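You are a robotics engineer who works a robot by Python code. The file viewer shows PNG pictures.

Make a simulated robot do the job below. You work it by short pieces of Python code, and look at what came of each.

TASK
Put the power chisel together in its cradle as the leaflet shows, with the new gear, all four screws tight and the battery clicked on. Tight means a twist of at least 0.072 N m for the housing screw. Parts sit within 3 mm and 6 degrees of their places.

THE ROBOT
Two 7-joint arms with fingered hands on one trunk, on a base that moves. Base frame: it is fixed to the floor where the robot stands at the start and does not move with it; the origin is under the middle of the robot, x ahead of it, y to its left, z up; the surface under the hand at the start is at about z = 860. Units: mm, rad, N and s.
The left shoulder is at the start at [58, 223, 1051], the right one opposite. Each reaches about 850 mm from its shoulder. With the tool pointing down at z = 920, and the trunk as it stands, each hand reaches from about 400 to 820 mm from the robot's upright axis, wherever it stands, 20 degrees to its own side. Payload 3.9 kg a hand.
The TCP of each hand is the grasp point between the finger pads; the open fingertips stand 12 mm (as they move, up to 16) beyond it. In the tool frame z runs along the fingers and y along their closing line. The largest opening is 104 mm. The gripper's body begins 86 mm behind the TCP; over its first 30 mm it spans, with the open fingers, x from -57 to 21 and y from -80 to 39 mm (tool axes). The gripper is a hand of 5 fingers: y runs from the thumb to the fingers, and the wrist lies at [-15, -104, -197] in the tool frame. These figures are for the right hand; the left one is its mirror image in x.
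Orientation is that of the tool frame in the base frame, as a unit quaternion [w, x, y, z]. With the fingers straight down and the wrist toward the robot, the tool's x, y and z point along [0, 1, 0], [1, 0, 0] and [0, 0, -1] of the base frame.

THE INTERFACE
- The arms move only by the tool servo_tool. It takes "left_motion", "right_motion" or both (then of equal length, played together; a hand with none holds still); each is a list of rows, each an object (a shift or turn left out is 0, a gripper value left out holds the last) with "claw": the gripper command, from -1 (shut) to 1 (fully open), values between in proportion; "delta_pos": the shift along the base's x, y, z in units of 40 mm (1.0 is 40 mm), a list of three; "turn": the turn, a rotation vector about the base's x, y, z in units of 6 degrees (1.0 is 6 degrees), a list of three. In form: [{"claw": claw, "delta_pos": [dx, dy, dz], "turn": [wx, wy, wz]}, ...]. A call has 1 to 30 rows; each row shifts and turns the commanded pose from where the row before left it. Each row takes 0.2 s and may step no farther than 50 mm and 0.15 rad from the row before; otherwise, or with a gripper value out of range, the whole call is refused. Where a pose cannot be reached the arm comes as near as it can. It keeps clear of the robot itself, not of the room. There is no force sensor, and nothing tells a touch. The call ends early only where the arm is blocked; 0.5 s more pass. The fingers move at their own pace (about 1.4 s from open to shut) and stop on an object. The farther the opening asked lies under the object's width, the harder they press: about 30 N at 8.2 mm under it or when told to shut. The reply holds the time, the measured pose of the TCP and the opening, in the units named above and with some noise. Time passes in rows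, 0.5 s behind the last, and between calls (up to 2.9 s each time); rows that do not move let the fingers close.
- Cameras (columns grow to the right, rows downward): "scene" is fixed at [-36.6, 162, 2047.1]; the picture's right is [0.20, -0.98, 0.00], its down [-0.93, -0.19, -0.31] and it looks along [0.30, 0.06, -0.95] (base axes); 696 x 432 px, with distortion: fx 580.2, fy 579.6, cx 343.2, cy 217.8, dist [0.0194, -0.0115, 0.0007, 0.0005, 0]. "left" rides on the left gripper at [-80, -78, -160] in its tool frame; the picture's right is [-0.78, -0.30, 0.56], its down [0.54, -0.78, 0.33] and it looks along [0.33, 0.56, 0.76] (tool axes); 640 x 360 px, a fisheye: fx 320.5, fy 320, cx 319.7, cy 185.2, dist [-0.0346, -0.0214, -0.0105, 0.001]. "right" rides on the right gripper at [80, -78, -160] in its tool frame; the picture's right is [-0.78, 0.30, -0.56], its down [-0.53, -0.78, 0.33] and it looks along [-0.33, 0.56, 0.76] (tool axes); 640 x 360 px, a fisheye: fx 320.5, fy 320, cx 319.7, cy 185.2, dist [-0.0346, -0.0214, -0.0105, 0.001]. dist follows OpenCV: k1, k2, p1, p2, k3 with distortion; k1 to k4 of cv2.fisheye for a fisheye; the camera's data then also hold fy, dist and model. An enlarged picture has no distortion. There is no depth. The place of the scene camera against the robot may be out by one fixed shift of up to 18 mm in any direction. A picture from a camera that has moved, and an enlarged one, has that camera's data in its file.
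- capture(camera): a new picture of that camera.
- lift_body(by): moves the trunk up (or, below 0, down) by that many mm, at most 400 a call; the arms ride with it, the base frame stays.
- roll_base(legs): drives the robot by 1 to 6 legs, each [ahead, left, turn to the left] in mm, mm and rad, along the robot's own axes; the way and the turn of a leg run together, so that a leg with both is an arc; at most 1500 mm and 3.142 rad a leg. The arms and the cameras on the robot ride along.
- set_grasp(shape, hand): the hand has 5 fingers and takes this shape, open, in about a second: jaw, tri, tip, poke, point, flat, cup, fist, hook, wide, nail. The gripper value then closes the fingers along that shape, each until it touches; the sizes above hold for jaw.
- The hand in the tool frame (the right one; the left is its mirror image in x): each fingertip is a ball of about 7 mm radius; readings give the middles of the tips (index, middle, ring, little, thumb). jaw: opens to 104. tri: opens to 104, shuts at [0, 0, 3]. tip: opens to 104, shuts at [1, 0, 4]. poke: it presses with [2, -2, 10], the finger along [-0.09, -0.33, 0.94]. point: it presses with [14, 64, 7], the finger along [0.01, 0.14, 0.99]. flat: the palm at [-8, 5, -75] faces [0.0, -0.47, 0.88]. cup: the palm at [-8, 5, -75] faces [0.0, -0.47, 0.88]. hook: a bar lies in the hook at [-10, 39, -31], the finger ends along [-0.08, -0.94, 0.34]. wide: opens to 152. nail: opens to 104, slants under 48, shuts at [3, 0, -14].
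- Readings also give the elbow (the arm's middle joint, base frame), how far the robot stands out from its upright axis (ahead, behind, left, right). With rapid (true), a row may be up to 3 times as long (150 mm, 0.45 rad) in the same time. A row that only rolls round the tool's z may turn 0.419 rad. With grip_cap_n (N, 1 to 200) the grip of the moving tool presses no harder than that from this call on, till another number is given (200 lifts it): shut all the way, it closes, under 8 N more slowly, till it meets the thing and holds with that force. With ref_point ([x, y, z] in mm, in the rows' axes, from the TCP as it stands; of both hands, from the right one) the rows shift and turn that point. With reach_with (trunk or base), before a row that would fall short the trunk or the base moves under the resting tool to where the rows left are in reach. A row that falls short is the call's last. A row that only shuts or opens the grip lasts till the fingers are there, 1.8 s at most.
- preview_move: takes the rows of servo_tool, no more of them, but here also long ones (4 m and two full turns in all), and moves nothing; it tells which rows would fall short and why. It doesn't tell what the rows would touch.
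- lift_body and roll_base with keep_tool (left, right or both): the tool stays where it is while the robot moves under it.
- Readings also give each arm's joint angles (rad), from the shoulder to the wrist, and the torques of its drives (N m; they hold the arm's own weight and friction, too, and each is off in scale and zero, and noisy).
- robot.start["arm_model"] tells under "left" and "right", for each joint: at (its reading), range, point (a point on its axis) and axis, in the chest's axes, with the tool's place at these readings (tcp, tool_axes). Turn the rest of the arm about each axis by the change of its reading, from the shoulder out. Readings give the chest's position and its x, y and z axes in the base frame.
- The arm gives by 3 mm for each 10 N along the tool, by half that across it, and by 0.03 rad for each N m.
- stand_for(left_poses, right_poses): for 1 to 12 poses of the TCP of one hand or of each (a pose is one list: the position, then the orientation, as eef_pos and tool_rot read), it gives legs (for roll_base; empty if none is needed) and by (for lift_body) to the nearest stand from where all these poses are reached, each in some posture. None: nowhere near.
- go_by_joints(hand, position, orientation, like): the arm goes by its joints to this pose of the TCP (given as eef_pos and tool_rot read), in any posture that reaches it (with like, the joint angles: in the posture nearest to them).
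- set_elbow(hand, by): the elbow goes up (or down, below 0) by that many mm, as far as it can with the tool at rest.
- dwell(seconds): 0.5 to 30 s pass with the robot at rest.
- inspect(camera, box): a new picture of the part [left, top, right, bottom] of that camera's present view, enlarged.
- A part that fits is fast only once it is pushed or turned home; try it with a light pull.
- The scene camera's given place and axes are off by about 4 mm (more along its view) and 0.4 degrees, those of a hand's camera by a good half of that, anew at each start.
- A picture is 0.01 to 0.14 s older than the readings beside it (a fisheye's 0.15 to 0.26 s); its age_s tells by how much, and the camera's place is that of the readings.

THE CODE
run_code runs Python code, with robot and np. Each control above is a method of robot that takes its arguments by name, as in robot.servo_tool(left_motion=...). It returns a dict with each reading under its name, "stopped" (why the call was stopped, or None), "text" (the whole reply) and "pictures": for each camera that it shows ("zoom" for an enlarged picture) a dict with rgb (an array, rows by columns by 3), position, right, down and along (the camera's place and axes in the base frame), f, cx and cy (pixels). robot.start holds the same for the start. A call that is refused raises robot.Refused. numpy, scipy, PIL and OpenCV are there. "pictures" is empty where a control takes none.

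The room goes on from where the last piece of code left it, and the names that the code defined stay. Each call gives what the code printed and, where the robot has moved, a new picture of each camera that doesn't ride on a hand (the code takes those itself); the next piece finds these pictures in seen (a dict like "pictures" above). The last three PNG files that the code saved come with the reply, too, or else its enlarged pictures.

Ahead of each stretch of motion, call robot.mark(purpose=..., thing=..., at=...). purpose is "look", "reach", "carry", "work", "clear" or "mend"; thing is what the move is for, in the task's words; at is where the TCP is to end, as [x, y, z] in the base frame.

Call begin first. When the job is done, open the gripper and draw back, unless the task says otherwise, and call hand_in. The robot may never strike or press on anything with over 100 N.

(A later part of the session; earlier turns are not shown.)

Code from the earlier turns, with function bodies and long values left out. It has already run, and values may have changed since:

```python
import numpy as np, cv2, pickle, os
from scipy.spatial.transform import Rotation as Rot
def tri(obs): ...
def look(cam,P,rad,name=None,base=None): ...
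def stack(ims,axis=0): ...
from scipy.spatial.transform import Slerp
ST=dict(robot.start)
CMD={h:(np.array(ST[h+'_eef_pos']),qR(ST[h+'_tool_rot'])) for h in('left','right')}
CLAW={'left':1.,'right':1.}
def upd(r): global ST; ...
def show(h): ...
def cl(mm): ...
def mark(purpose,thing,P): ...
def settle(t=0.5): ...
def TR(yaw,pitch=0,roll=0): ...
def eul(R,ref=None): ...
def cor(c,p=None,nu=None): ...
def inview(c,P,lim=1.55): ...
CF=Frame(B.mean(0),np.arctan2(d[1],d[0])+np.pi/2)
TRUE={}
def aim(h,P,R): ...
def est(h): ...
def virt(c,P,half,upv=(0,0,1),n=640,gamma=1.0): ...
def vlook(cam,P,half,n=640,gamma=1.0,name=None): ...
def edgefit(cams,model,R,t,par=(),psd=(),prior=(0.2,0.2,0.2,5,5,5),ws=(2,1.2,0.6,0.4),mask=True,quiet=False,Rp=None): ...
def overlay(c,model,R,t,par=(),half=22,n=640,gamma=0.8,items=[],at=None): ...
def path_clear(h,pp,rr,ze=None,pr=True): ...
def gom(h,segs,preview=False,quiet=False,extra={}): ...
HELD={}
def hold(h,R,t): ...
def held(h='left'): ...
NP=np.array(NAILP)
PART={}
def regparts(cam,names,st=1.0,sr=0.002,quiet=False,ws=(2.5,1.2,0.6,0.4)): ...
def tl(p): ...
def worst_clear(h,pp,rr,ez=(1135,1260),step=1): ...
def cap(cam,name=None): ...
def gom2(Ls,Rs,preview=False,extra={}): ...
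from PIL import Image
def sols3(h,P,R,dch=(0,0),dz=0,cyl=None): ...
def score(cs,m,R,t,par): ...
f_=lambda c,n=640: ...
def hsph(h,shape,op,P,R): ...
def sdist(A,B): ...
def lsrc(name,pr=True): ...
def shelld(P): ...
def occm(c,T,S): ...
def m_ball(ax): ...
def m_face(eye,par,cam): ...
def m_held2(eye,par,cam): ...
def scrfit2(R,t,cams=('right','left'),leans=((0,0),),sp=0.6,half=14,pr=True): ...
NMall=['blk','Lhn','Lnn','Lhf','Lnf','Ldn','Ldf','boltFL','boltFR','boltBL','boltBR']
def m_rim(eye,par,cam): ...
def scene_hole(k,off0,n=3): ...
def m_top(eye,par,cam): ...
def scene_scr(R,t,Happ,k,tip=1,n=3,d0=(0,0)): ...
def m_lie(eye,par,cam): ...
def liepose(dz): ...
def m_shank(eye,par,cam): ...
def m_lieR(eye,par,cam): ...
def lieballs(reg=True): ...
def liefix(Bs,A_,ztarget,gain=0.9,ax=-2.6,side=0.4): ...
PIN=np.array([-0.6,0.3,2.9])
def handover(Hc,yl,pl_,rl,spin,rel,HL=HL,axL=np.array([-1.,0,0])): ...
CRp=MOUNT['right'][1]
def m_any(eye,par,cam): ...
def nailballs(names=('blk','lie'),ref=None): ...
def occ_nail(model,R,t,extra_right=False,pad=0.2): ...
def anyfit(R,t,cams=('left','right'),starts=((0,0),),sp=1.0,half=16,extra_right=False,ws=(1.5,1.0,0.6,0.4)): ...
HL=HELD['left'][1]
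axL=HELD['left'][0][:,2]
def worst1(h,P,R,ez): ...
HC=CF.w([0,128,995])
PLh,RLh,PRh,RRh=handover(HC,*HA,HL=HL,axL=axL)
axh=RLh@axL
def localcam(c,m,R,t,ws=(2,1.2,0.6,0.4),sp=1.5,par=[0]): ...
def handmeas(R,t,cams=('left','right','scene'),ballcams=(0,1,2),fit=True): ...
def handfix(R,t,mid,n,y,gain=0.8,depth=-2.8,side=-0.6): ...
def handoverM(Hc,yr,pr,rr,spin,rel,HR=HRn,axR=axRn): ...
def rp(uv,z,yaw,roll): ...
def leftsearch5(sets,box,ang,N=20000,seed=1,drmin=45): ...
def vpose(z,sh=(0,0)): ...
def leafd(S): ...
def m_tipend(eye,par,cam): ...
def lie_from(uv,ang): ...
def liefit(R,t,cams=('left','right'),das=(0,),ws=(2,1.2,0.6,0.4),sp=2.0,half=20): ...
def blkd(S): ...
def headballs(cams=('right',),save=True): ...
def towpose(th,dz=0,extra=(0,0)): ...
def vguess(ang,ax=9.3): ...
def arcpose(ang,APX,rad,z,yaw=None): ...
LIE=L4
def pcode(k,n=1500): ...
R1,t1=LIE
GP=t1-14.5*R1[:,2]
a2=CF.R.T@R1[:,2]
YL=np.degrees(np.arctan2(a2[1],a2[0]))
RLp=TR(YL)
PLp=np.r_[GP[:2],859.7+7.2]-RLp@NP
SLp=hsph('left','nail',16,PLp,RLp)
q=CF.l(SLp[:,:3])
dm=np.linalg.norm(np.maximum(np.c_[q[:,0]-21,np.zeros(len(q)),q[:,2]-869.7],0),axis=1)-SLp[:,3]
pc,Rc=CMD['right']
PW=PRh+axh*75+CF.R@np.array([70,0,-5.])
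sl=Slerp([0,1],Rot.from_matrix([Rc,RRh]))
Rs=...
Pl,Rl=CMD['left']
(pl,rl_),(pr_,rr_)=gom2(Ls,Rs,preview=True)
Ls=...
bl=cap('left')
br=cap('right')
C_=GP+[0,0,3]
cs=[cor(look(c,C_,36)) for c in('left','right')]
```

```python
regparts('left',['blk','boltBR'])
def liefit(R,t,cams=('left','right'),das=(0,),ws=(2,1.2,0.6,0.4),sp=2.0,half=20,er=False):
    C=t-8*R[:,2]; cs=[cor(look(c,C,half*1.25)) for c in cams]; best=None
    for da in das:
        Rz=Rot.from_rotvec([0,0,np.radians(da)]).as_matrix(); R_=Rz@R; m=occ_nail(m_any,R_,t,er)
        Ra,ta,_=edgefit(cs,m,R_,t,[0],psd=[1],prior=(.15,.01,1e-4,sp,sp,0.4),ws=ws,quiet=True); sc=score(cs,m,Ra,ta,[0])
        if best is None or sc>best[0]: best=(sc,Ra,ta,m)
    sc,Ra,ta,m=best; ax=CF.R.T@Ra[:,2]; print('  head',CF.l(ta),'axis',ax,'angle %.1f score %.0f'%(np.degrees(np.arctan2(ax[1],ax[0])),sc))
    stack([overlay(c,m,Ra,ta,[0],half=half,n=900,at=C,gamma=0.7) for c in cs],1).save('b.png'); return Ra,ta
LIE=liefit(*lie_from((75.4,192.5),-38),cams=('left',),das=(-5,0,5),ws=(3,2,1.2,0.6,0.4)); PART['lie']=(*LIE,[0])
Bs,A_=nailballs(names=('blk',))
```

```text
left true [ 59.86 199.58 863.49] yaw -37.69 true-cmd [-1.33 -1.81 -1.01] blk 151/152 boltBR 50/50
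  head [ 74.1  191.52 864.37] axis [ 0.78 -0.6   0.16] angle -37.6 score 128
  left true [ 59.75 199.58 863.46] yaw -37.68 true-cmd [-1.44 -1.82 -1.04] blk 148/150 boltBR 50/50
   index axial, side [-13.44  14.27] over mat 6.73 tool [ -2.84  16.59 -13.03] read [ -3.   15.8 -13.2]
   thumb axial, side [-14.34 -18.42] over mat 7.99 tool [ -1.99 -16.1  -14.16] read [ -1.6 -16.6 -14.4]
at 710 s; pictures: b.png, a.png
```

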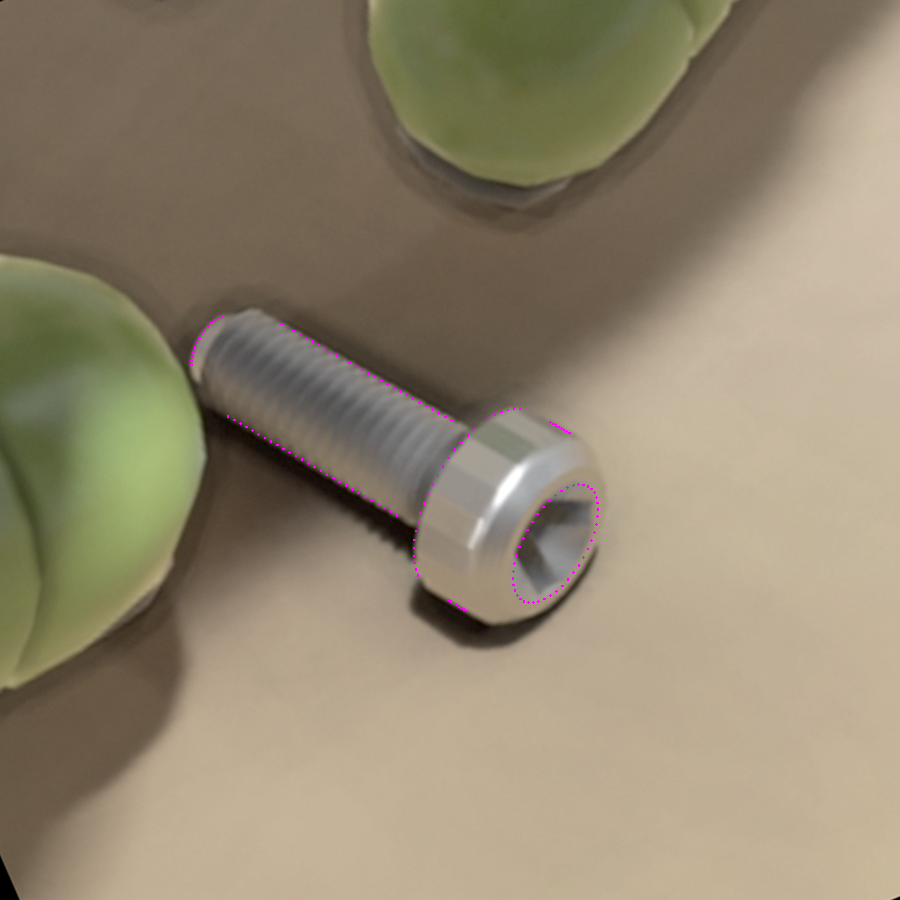

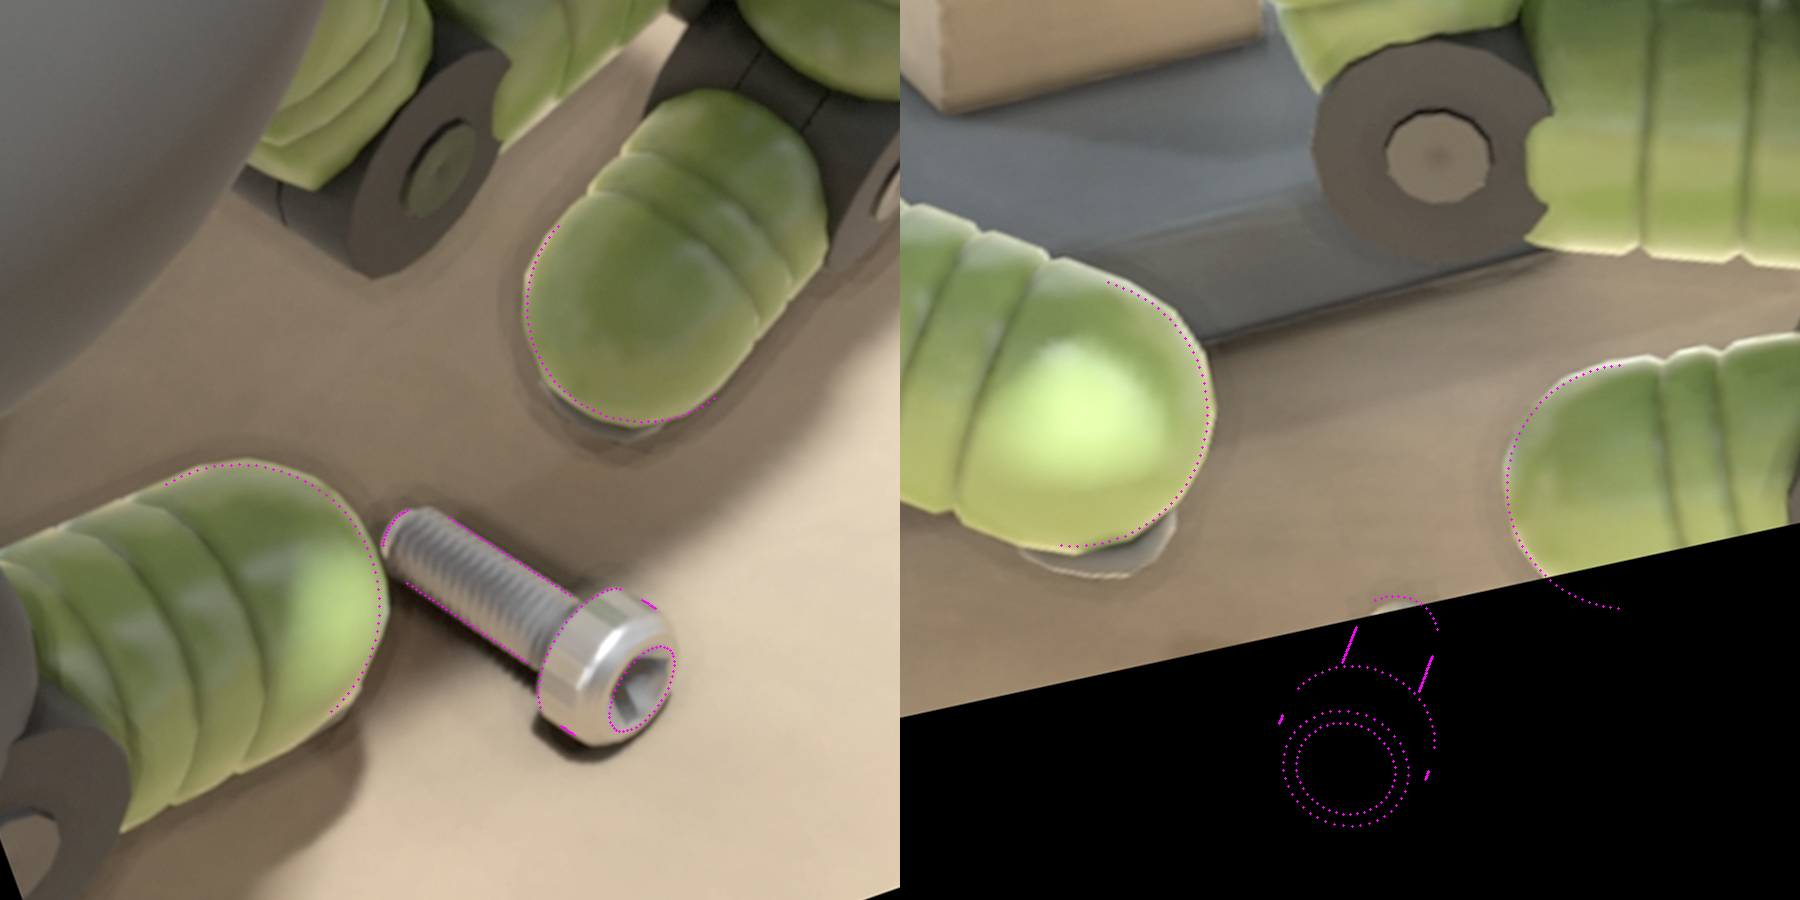

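```python
Pq,Rq=CMD['left']; e=1.6*A_[:,1]-0.5*A_[:,0]; P2=Pq+e
mark('reach','housing screw',P2-[0,0,10.2])
gom('left',[([(P2-[0,0,3],Rq)],dict(n=1)),([(P2-[0,0,10.2],Rq)],dict(n=3))]); settle()
Bs,A_=nailballs(); show('left')
```

```text
left t 711.6 uvz [ 59.24 200.75 853.9 ] yaw -37.72 err [-2.53 -2.21 -0.4 ] [-0.15  0.06 -0.13] open 16.9 nail stopped None
   q [ 1.29  0.03 -1.78  0.92  1.18 -0.62  0.47] tau [17.79 -1.56  4.42 -0.03 -0.12  0.51 -0.08] elbow [-235.  -63. 1157.]
   tips [[-3.0, 15.8, -13.2], [9.5, -2.8, -47.1], [25.0, -7.6, -55.4], [37.0, -8.7, -62.2], [-3.2, -16.0, -15.2]]
  left true [ 60.84 200.69 852.61] yaw -37.73 true-cmd [-0.92 -2.28 -1.69] blk 157/183 lie 132/154 boltBR 50/50
   index axial, side [-12.86  15.47] over mat -3.58 tool [ -3.23  16.25 -13.56] read [ -3.   15.8 -13.2]
   thumb axial, side [-13.82 -17.18] over mat -2.23 tool [ -2.36 -16.41 -14.79] read [ -1.4 -16.5 -14.8]
left t 712.1 uvz [ 59.35 200.84 853.9 ] yaw -37.72 err [-2.42 -2.13 -0.4 ] [-0.15  0.06 -0.13] open 16.9 nail stopped None
   q [ 1.29  0.02 -1.78  0.92  1.18 -0.62  0.46] tau [18.29 -1.24  4.24  0.39 -0.18  0.51 -0.02] elbow [-235.  -63. 1157.]
   tips [[-3.0, 15.8, -13.2], [9.5, -2.8, -47.1], [25.0, -7.6, -55.4], [37.0, -8.7, -62.2], [-1.4, -16.5, -14.8]]
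at 712 s; pictures: scene, a.png
```

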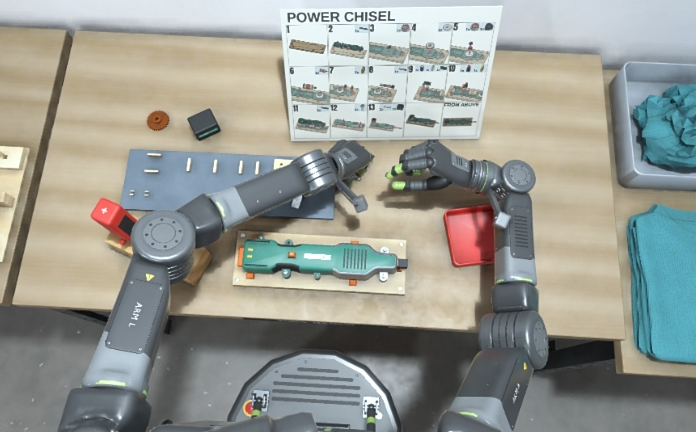

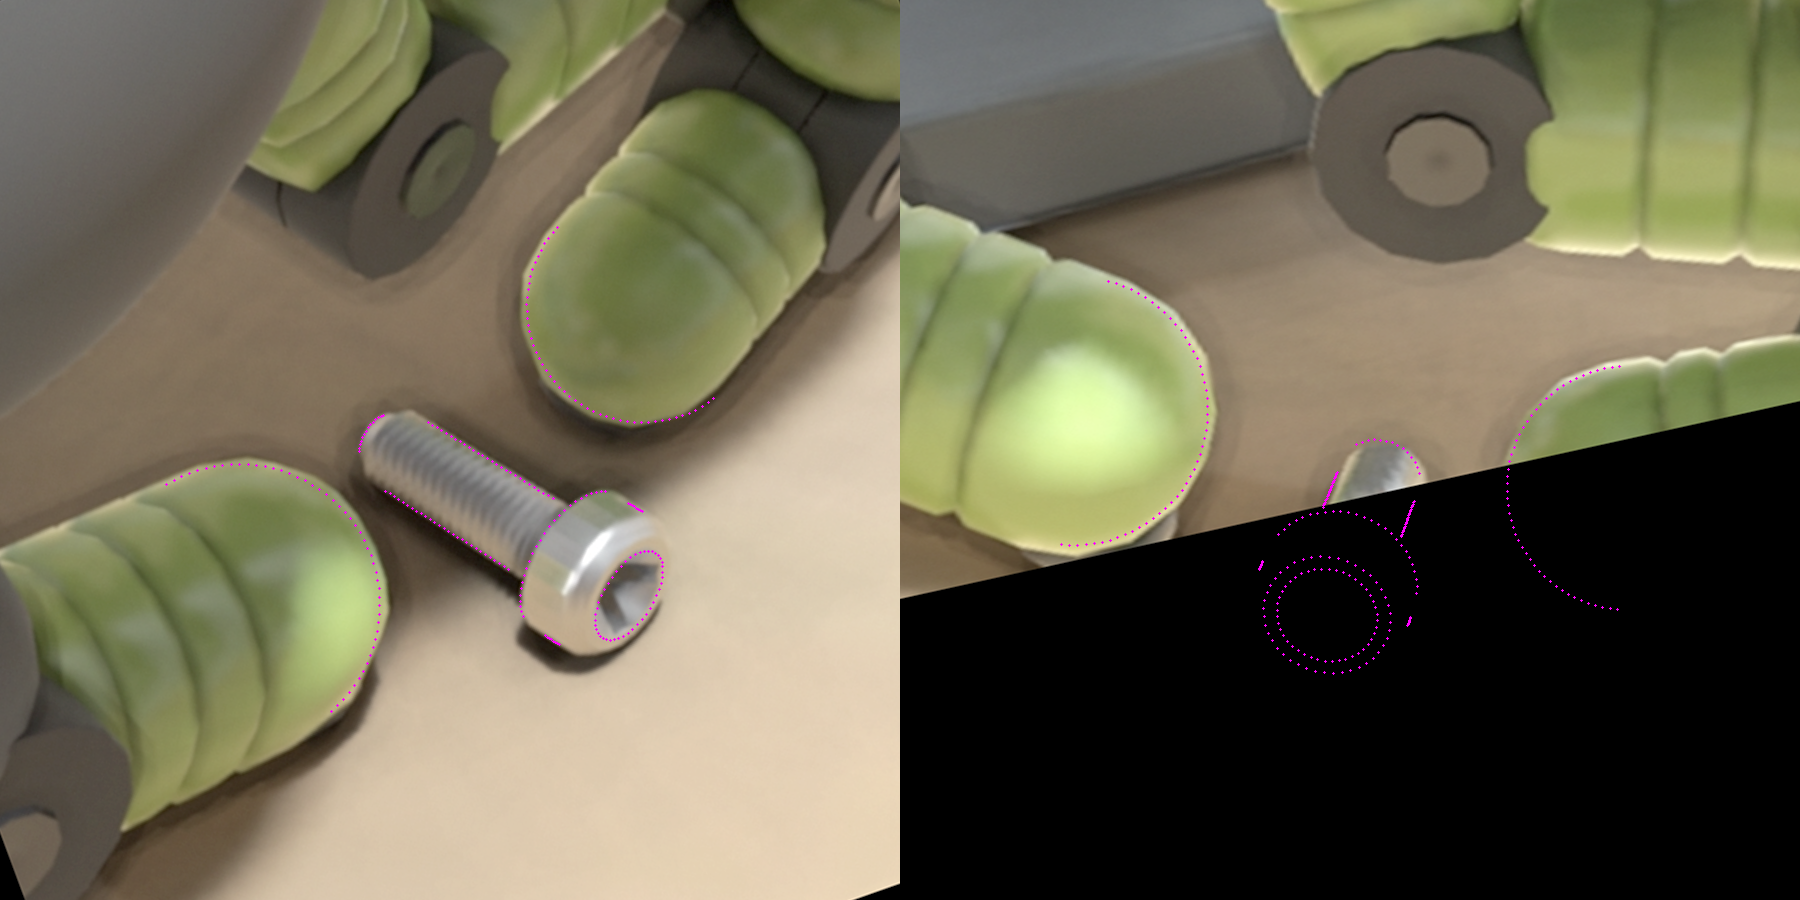

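```python
Pq,Rq=CMD['left']; P2=Pq-1.4*A_[:,0]+0.3*A_[:,1]-[0,0,1.0]
gom('left',[([(P2,Rq)],dict(n=1))]); settle()
Bs,A_=nailballs(); show('left')
```

```text
left t 712.6 uvz [ 58.8  201.22 852.9 ] yaw -37.72 err [-2.04 -2.84 -0.4 ] [-0.15  0.06 -0.13] open 17.0 nail stopped None
   q [ 1.29  0.02 -1.78  0.91  1.19 -0.62  0.46] tau [16.86 -1.17  4.06 -0.02 -0.1   0.43 -0.06] elbow [-234.  -58. 1158.]
   tips [[-2.6, 14.9, -14.1], [9.5, -2.8, -47.1], [25.0, -7.6, -55.4], [37.0, -8.7, -62.2], [-1.4, -16.5, -14.8]]
  left true [ 60.07 201.7  851.96] yaw -37.74 true-cmd [-0.77 -2.36 -1.34] blk 157/183 lie 132/156 boltBR 50/50
   index axial, side [-13.95  15.35] over mat -3.76 tool [ -3.37  15.81 -14.02] read [ -2.6  14.9 -14.1]
   thumb axial, side [-15.05 -16.87] over mat -2.83 tool [ -2.37 -16.42 -14.84] read [ -1.4 -16.5 -14.8]
left t 713.1 uvz [ 58.8  201.22 852.8 ] yaw -37.72 err [-2.04 -2.84 -0.5 ] [-0.15  0.06 -0.13] open 16.8 nail stopped None
   q [ 1.29  0.02 -1.78  0.91  1.19 -0.62  0.46] tau [16.64 -0.78  3.6   0.23 -0.21  0.26 -0.07] elbow [-234.  -58. 1158.]
   tips [[-2.6, 14.9, -14.1], [9.5, -2.8, -47.1], [25.0, -7.6, -55.4], [37.0, -8.7, -62.2], [-1.4, -16.5, -14.8]]
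at 713 s; pictures: scene, a.png
```

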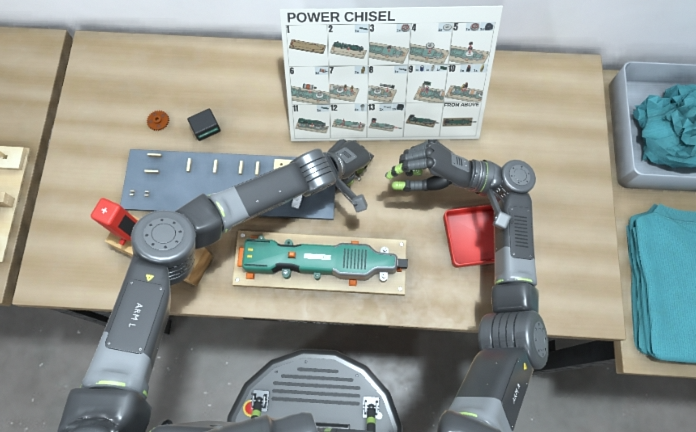

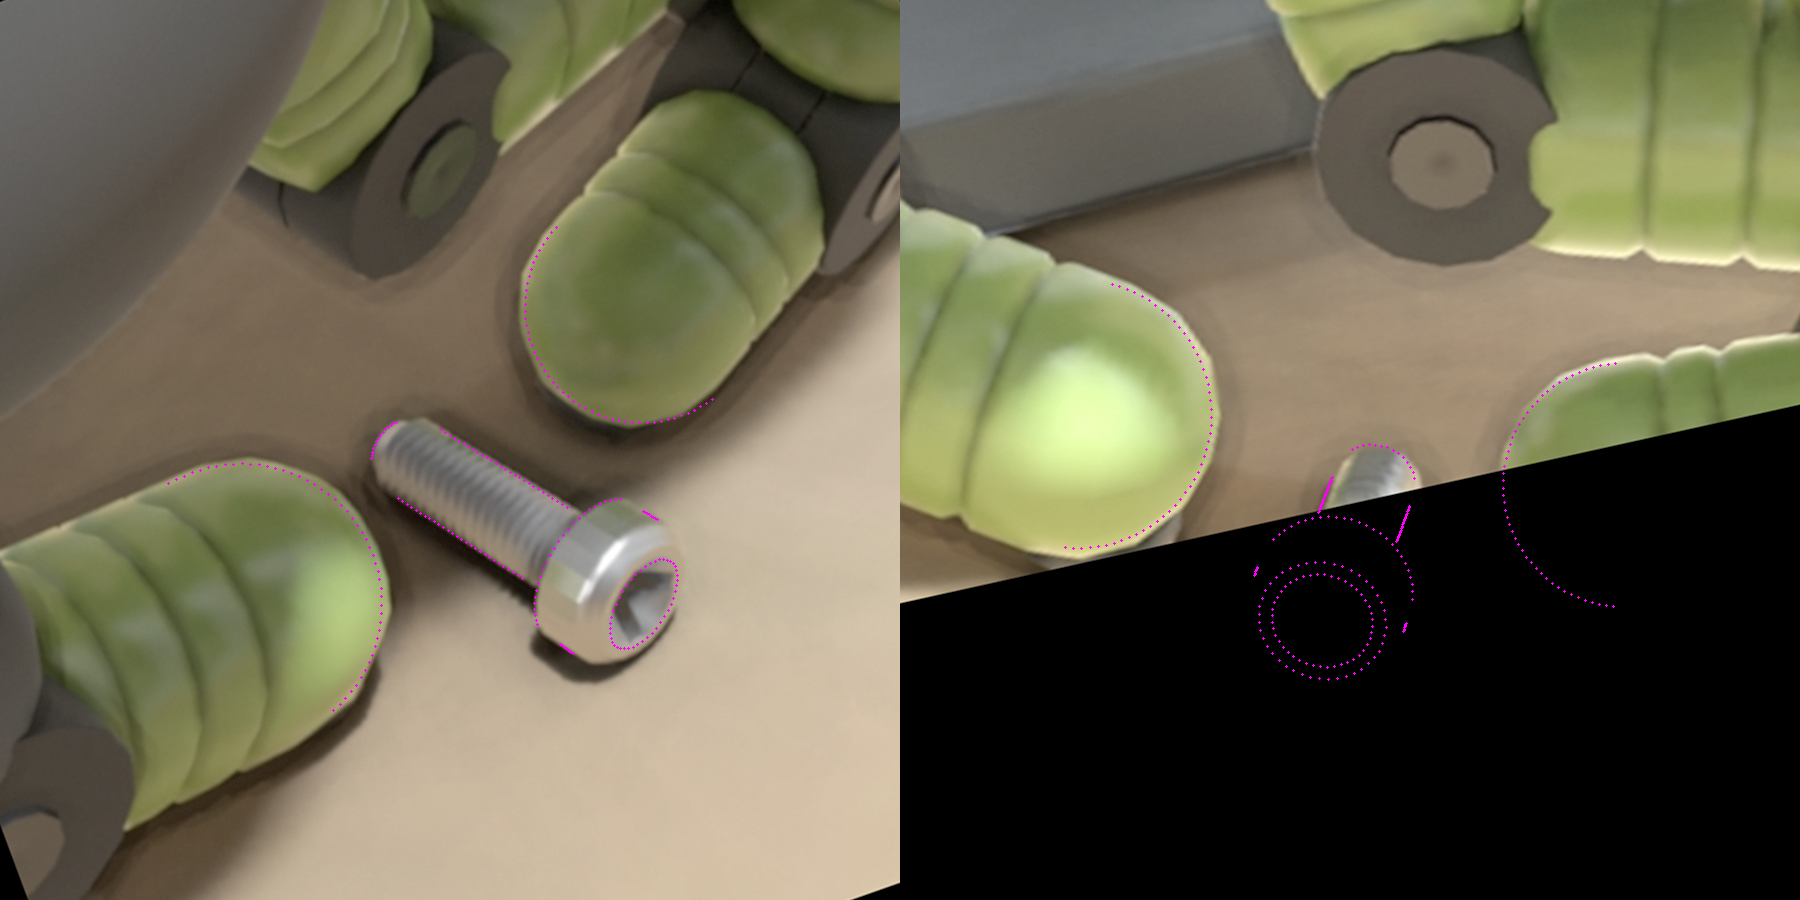

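```python
r=upd(robot.servo_tool(left_motion=[{'claw':-1.0}],grip_cap_n=5)); CLAW['left']=-1.0
print(ST['time'],ST['left_opening'],ST['left_fingertips'][0],ST['left_fingertips'][4])
GP=LIE[1]-14.5*LIE[0][:,2]
Ia=stack([Image.fromarray(vlook(c,GP+[0,0,2],20,n=620,gamma=0.7)['rgb']) for c in('left','right')],1)
Pq,Rq=CMD['left']; mark('carry','housing screw',Pq+[0,0,18])
gom('left',[([(Pq+[0,0,18],Rq)],dict(n=3,ease=False))],quiet=True); settle()
print(ST['time'],ST['left_opening'],ST['left_fingertips'][0],ST['left_fingertips'][4])
regparts('left',['blk','boltBR']); regparts('right',['blk','Lhf','boltBL'])
C_=GP+[0,0,17]; vs=[virt(cor(look(c,C_,26)),C_,22,n=620,gamma=0.7) for c in('left','right')]
stack([Ia,stack([Image.fromarray(v['rgb']) for v in vs],1)],0).save('a.png')
```

```text
713.8 5.9 [-4.6, 8.3, -13.7] [-2.1, -11.0, -14.8]
715.6 0.0 [-5.3, 3.6, -13.9] [-2.5, -8.9, -15.4]
  left true [ 59.59 201.9  869.94] yaw -37.70 true-cmd [-1.25 -2.16 -1.36] blk 146/146 boltBR 50/50
  right true [ 138.22  132.02 1025.85] yaw 52.62 true-cmd [1.86 1.13 0.49] blk 117/134 Lhf 118/119 boltBL 21/30
at 716 s; pictures: scene, a.png
```

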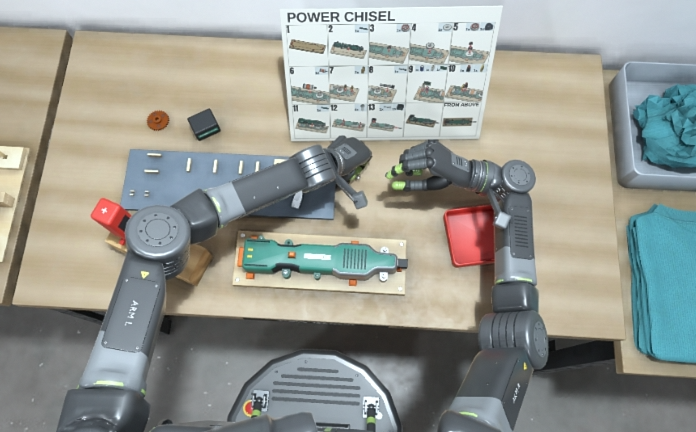

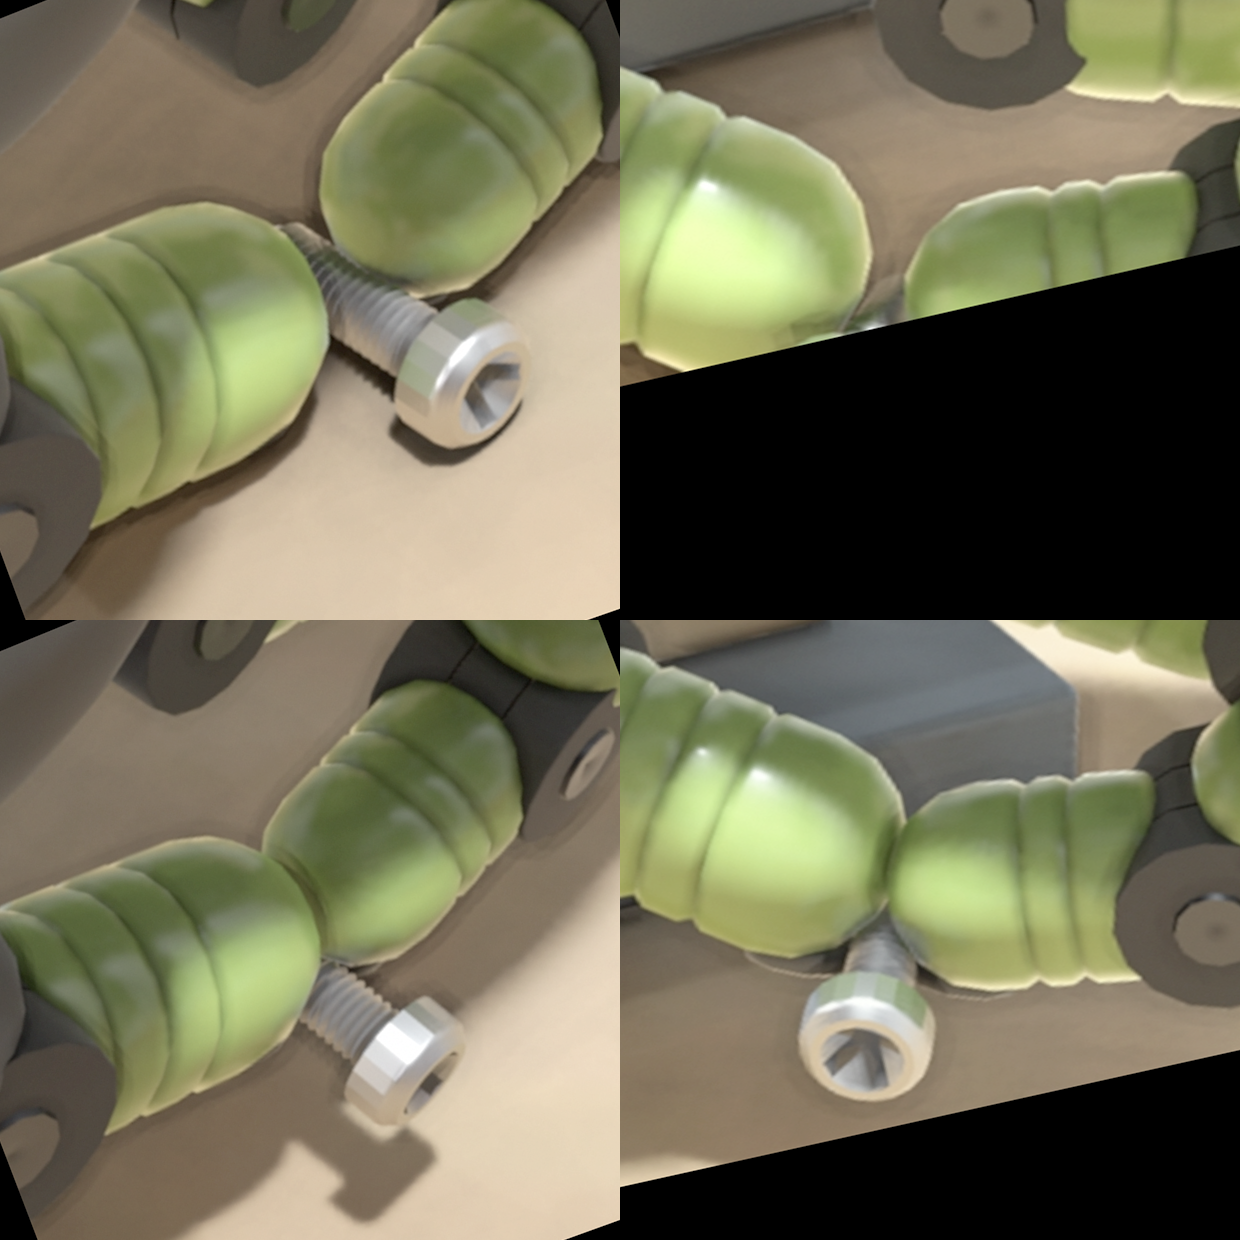

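```python
Hh=tri([(vs[0],np.array([428,1090-620.])),(vs[1],np.array([862-620,1058-620.]))])[0]
pe_,Re_=est('left'); Tp=pe_+Re_@np.array([-3.5,-2.0,-9.8]); axs=(Hh-Tp)/np.linalg.norm(Hh-Tp); print(CF.l(Hh),np.linalg.norm(Hh-Tp))
Rn_,tn_=anyfit(Rot.align_vectors([axs],[[0,0,1]])[0].as_matrix(),Hh,starts=((0,0),(5,0),(-5,0),(0,5),(0,-5)))
settle(1.0); regparts('left',['blk','boltBR'],quiet=True); regparts('right',['blk','Lhf','boltBL'],quiet=True)
Rn_,tn_=anyfit(Rn_,tn_); hold('left',Rn_,tn_); print(ST['left_fingertips'][0],ST['left_fingertips'][4]); print('old',HL,axL)
```

```text
[ 72.13 189.55 876.5 ] 14.370523708310404
   t 715.6 head [ 72.53 189.43 876.79] axis [ 0.81 -0.58 -0.12] | in left tool [-17.88  -1.98  -6.8 ] [-0.99  0.04  0.12] score 140
   t 716.6 head [ 72.59 189.21 876.8 ] axis [ 0.81 -0.58 -0.11] | in left tool [-17.96  -2.04  -6.98] [-0.99  0.04  0.12] score 140
[-5.3, 3.6, -13.9] [-2.5, -8.9, -15.4]
old [-18.04  -1.96  -5.12] [-0.97  0.04  0.25]
at 717 s; pictures: scene, a.png
```

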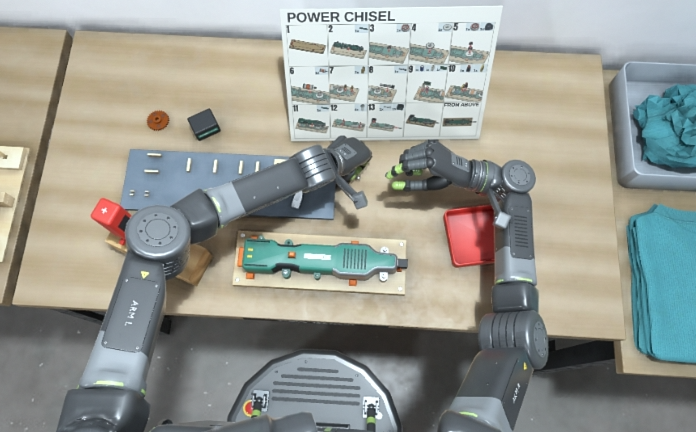

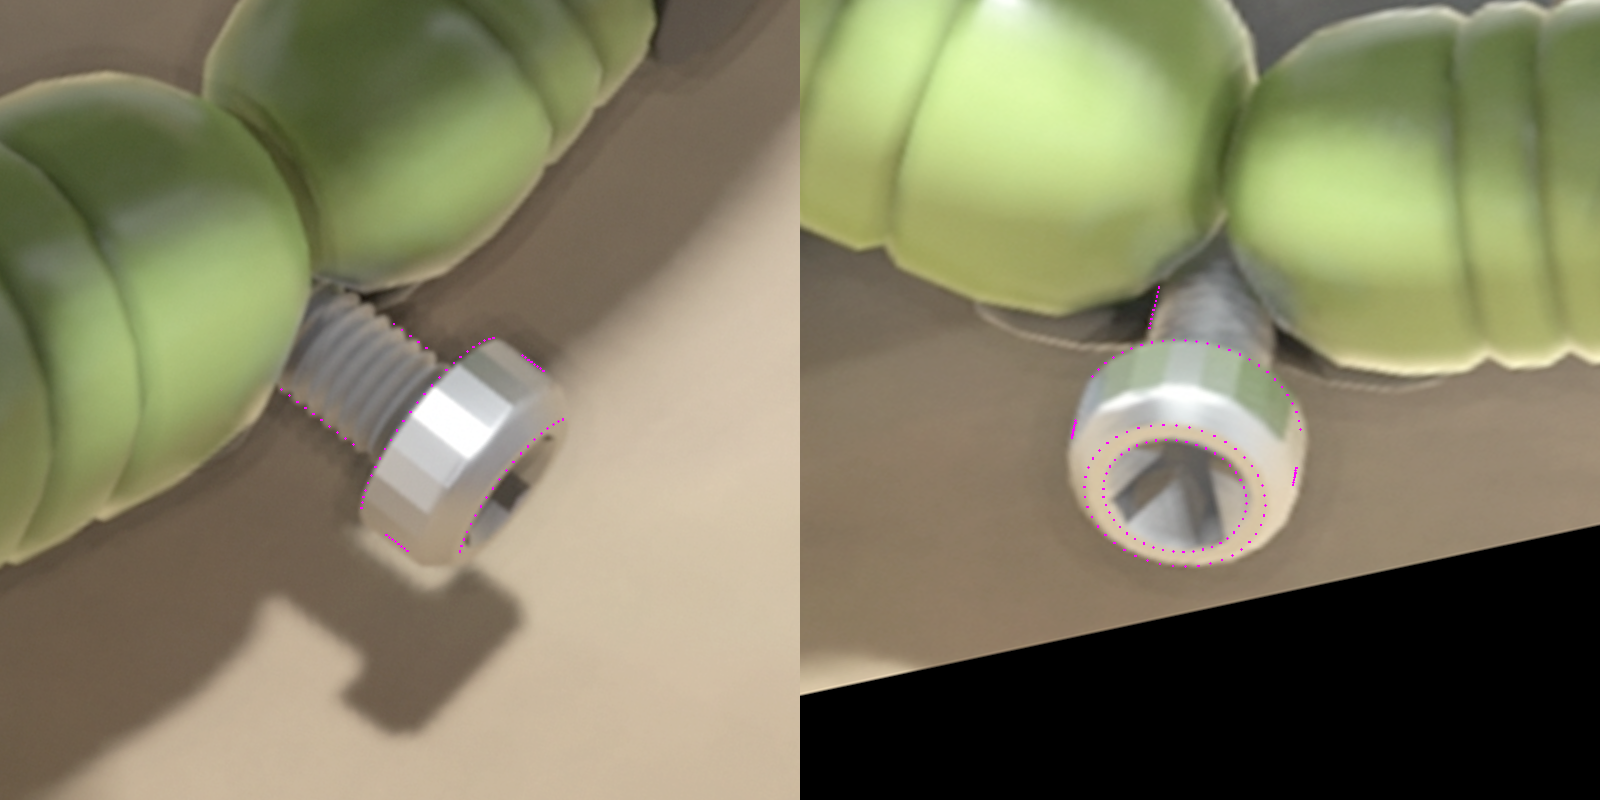

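```python
HL=HELD['left'][1]; axL=HELD['left'][0][:,2]
pe_,Re_=est('left'); F=np.array(ST['left_fingertips']); cs=[cor(look(c,pe_+Re_@NP,30)) for c in('left','right')]; LB=[]; AX=([0,-1,0.1],[0,1,0.1])
for f,ax,r in zip((F[0],F[4]),AX,(7.0,7.8)):
    _,tb,pp_=edgefit(cs,m_ball(Re_@np.array(ax)),np.eye(3),pe_+Re_@f,[r],psd=[.2],prior=(1e-5,1e-5,1e-5,1.5,1.5,1.5),ws=(2.5,1.5,0.8),mask=False,quiet=True); LB.append(Re_.T@(tb-pe_)); print(LB[-1],pp_,f)
for spin in (-30,-20,-12,0,10,20):
    PL,RL,PR,RR=handover(HC,-3,6,-43,spin,8,HL=HL,axL=axL)
    out=[]
    for gap in (8.0,15):
        bi=PR+RR@(PIN+[0,gap/2+7,0]); bt=PR+RR@(PIN-[0,gap/2+7.8,0]); 
        caps=[(PL+RL@(LB[0]+s*np.array([0,0.96,-0.28])),7.1+0.04*s) for s in(0,3,6,10)]+[(PL+RL@(LB[1]+s*np.array([0,-0.95,-0.32])),7.9+0.04*s) for s in(0,3,6,10)]
        out.append([round(min(np.linalg.norm(b-c)-r-rb for c,r in caps[k*4:k*4+4]),1) for b,rb in((bi,7.0),(bt,7.8)) for k in(0,1)])
    print(spin,out,round(float(sdist(hsph('left','nail',0,PL,RL),hsph('right','tip',9,PR,RR))),1),sols3('right',PR,RR))
print(CF.R.T@RL@axL,worst1('left',PL,RL,(1125,1260)))
```

```text
[ -4.59   4.5  -13.86] [6.73] [ -5.3   3.6 -13.9]
[ -2.74  -9.53 -15.12] [7.75] [ -2.5  -8.9 -15.4]
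-30 [[np.float64(-1.8), np.float64(4.0), np.float64(8.0), np.float64(5.5)], [np.float64(-0.8), np.float64(6.0), np.float64(11.1), np.float64(7.9)]] 0.1 m 1.04 clr 152 elbow [ 383. -127. 1121.] q [ 1.1  0.6 -1.5  1.3  0.1  0.7  1.7]
-20 [[np.float64(-1.2), np.float64(3.1), np.float64(7.7), np.float64(6.4)], [np.float64(0.2), np.float64(4.9), np.float64(10.7), np.float64(8.9)]] 1.1 m 0.98 clr 152 elbow [ 368. -114. 1126.] q [ 1.1  0.6 -1.6  1.1  0.1  0.9  1.6]
-12 [[np.float64(-0.6), np.float64(2.4), np.float64(7.3), np.float64(7.0)], [np.float64(1.0), np.float64(4.0), np.float64(10.2), np.float64(9.6)]] 1.1 m 0.93 clr 152 elbow [ 353. -106. 1124.] q [ 1.1  0.5 -1.6  1.   0.1  1.   1.5]
0 [[np.float64(0.5), np.float64(1.3), np.float64(6.5), np.float64(7.8)], [np.float64(2.2), np.float64(2.7), np.float64(9.4), np.float64(10.5)]] 0.3 m 0.77 clr 142 elbow [ 327.  -91. 1130.] q [ 1.2  0.4 -1.6  0.9  0.1  1.2  1.3]
10 [[np.float64(1.4), np.float64(0.6), np.float64(5.8), np.float64(8.3)], [np.float64(3.3), np.float64(1.8), np.float64(8.5), np.float64(11.2)]] -0.2 m 0.60 clr 128 elbow [ 301.  -80. 1132.] q [ 1.2  0.4 -1.6  0.7  0.   1.4  1.2]
20 [[np.float64(2.4), np.float64(-0.1), np.float64(5.0), np.float64(8.8)], [np.float64(4.5), np.float64(1.0), np.float64(7.6), np.float64(11.7)]] -0.6 m 0.43 clr 116 elbow [ 271.  -70. 1138.] q [ 1.2  0.3 -1.6  0.5 -0.   1.6  1.1]
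[0.81 0.06 0.58] 27.1762189282682
at 717 s; pictures: 6437_zoom.png, 6439_zoom.png
```

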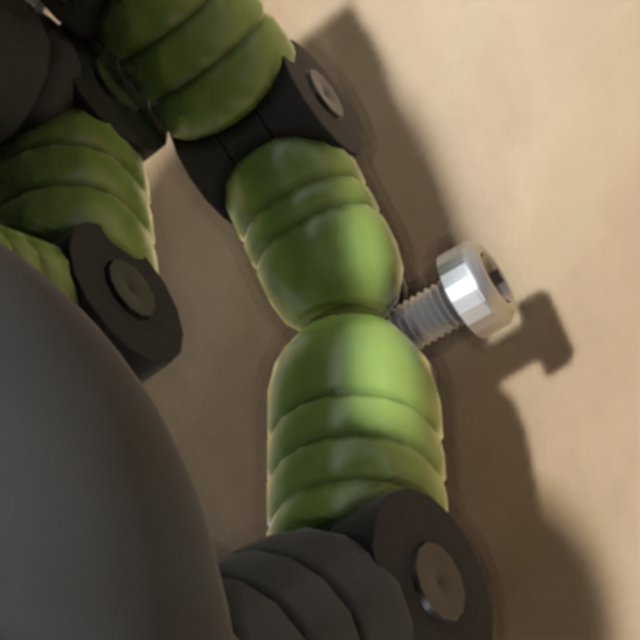

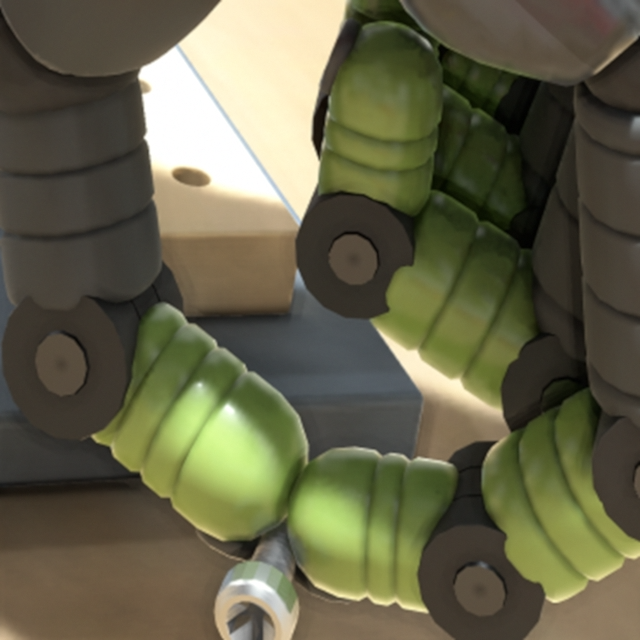

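```python
HC=CF.w([0,128,995]); HA=(-3,6,-43,3,8)
PLh,RLh,PRh,RRh=handover(HC,*HA,HL=HL,axL=axL); axh=RLh@axL
Pl,Rl=CMD['left']
Ls=[([(Pl+[0,0,22],Rl),(CF.w([25,165,945]),TR(-24,2,-14)),aim('left',PLh,RLh)],dict(vmax=22,wmax=0.1))]
Rs=[([CMD['right']],dict(n=6)),([aim('right',PRh+axh*75+CF.R@[15,0,-10],RRh),aim('right',PRh+axh*45,RRh),aim('right',PRh+axh*14,RRh)],dict(n=11))]
(pl,rl_),(pr_,rr_)=gom2(Ls,Rs,preview=True)
ol=path_clear('left',pl,rl_); or_=path_clear('right',pr_,rr_)
dd=[round(float(sdist(hsph('left','nail',0,pl[i],rl_[i]),hsph('right','tip',16,pr_[i],rr_[i])))) for i in range(len(pl))]; print(dd)
print([round(float((shelld(S[:,:3])-S[:,3]).min())) for S in(hsph('right','tip',16,pr_[i],rr_[i]) for i in range(len(pl)))])
print([round(float((shelld(S[:,:3])-S[:,3]).min())) for S in(hsph('left','nail',0,pl[i],rl_[i]) for i in range(len(pl)))])
worst_clear('left',pl[::2],rl_[::2],ez=(1125,1260))
_=gom2(Ls,[Rs[0],(Rs[1][0]+[aim('right',PRh,RRh)],dict(n=12))],preview=True)
```

```text
17 rows: every row is in reach
clr [36. 41. 50. 63. 76. 73. 70. 67. 62. 58. 51. 44. 39. 37. 37. 37. 37. 37.] 
margin [0.43 0.44 0.47 0.54 0.61 0.69 0.74 0.8  0.86 0.9  0.88 0.85 0.83 0.82 0.82 0.82 0.82 0.82] 
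elbow z [1168. 1175. 1185. 1193. 1199. 1203. 1202. 1200. 1196. 1191. 1184. 1176. 1169. 1165. 1165. 1165. 1165. 1165.] 
q end [ 1.25  0.61 -1.54  1.69  0.95 -0.62  1.53]
clr [172. 172. 172. 172. 172. 172. 172. 171. 168. 165. 162. 160. 158. 156. 153. 149. 145. 143.] 
margin [0.47 0.47 0.47 0.47 0.47 0.47 0.47 0.48 0.47 0.46 0.45 0.45 0.45 0.48 0.51 0.53 0.54 0.54] 
elbow z [1045. 1045. 1045. 1045. 1045. 1045. 1045. 1047. 1051. 1054. 1057. 1060. 1062. 1059. 1055. 1052. 1050. 1049.] 
q end [ 0.83  0.28 -0.57  0.86  2.22 -1.46 -1.44]
[35, 35, 41, 60, 82, 92, 102, 108, 108, 101, 93, 84, 73, 59, 44, 29, 16, 11]
[128, 128, 128, 128, 128, 128, 128, 128, 127, 125, 125, 125, 125, 123, 120, 114, 110, 107]
[104, 113, 134, 128, 119, 112, 109, 108, 107, 105, 104, 102, 101, 101, 101, 101, 101, 101]
worst clr [36. 45. 25. 26. 42. 31. 27. 26. 26.]
18 rows: every row is in reach
at 717 s; pictures: scene
```

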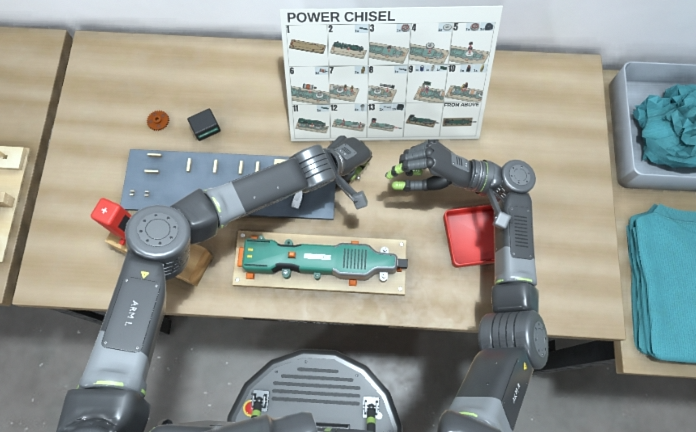

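```python
mark('carry','housing screw',pl[-1]); gom2(Ls,Rs); settle()
Rn_,tn_,mid,n_,y_=handmeas(*held('left'))
```

```text
left t 720.9 uvz [-10.93 128.96 978.8 ] yaw -3.08 err [-3.79 -1.98 -0.26] [-0.07 -0.22 -0.16] open 0.0 nail stopped None
   q [ 1.25  0.62 -1.54  1.71  0.95 -0.62  1.54] tau [15.4   0.95  6.19  1.6  -0.29  0.66 -0.05] elbow [-418. -107. 1162.]
   tips [[-5.3, 3.6, -13.9], [8.2, -1.8, -57.2], [24.8, -6.3, -63.1], [36.9, -6.1, -68.6], [-2.5, -8.9, -15.4]]
right t 720.9 uvz [  10.85  127.26 1002.8 ] yaw 83.31 err [ 0.68 -0.18  0.22] [-0.06  0.    0.23] open 14.3 tip stopped None
   q [ 0.84  0.29 -0.59  0.86  2.23 -1.46 -1.45] tau [16.18  1.88  3.75  4.57  1.12 -0.03  0.18] elbow [ 284. -124. 1051.]
   tips [[1.4, 14.3, 3.5], [-8.7, -4.2, -47.6], [-25.1, -7.5, -54.5], [-36.3, -9.0, -62.5], [-0.4, -14.4, 2.8]]
   t 721.4 head [ -1.14 128.76 996.13] axis [0.82 0.04 0.57] score 108 
   pinch - head: across -1.27 along closing -0.45 along axis 10.11 gap 15.7 skew -1.5 balls in tool [-0.25 15.45  3.96] [ -0.51 -15.02   2.87] read [ 1.4 14.3  3.5] [ -0.4 -14.4   2.8]
at 721 s; pictures: scene, a.png
```

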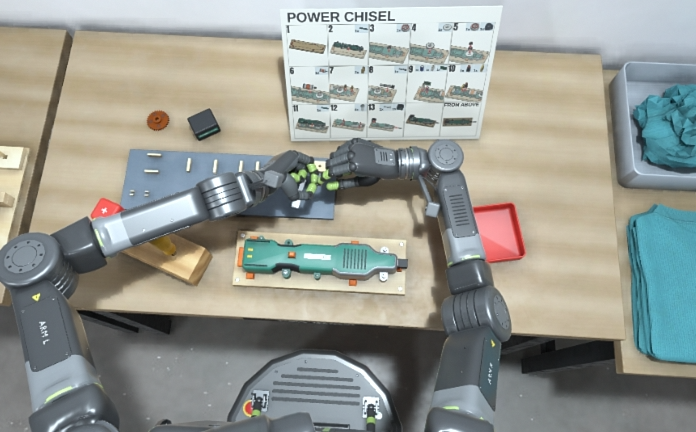

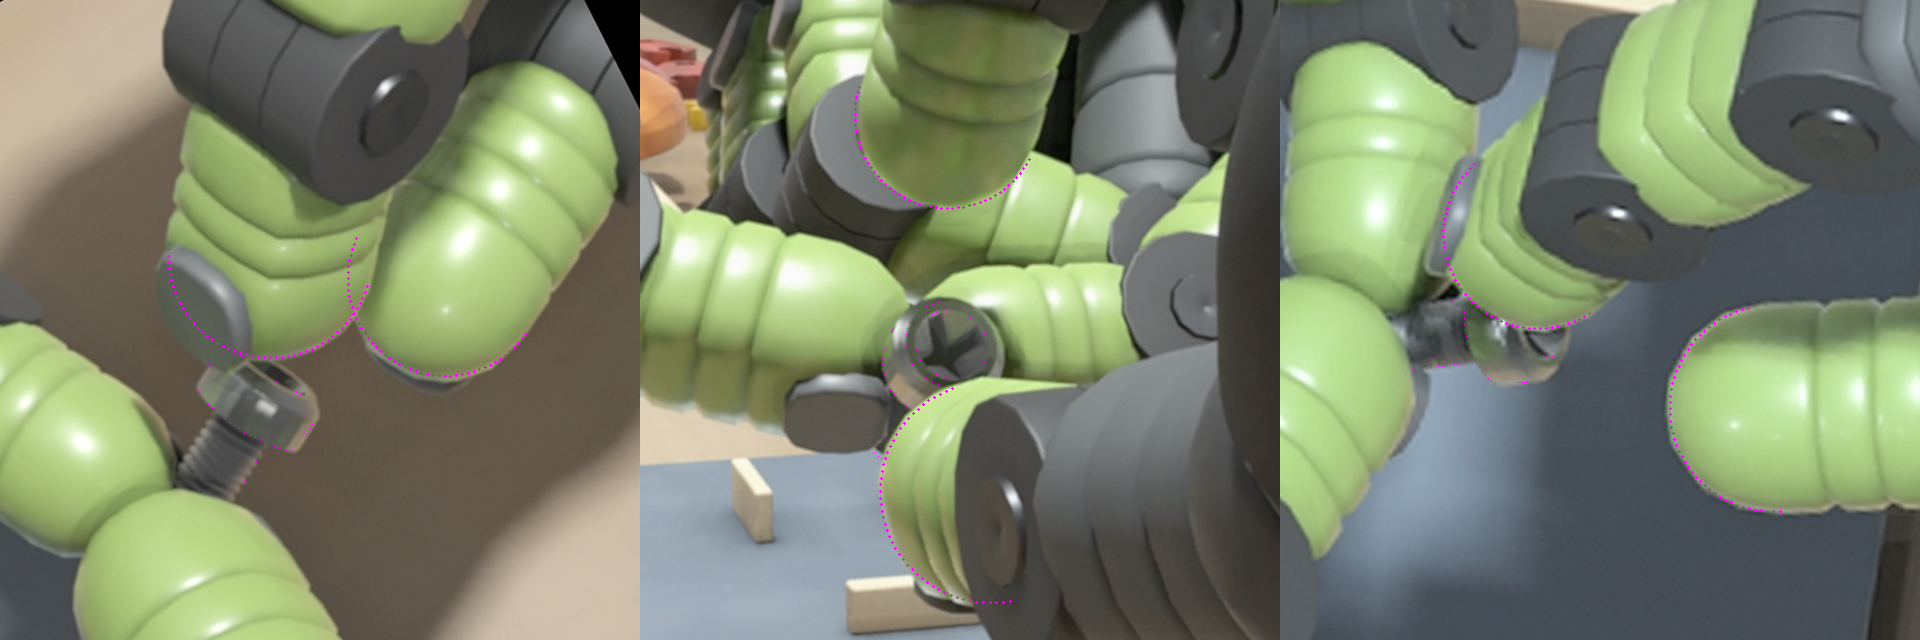

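```python
hold('left',Rn_,tn_); e,a_=handfix(Rn_,tn_,mid,n_,y_,gain=0.9,depth=-2.2,side=0.0)
Pq,Rq=CMD['right']; mark('reach','housing screw',Pq+e+a_)
gom('right',[([(Pq+e+0.4*a_,Rq),(Pq+e+a_,Rq)],dict(n=4))],quiet=True); settle()
Rn_,tn_,mid,n_,y_=handmeas(*held('left'))
```

```text
move [-0.24  1.16  0.25] -12.31339562022037
   t 723.2 head [ -0.6  128.77 996.17] axis [0.81 0.05 0.58] score 98 
   pinch - head: across 0.34 along closing -0.23 along axis -2.04 gap 14.4 skew -0.8 balls in tool [ 0.07 13.94  3.2 ] [ -0.14 -15.26   2.14] read [ 1.4 14.3  3.5] [ -0.4 -14.4   2.8]
at 723 s; pictures: scene, a.png
```

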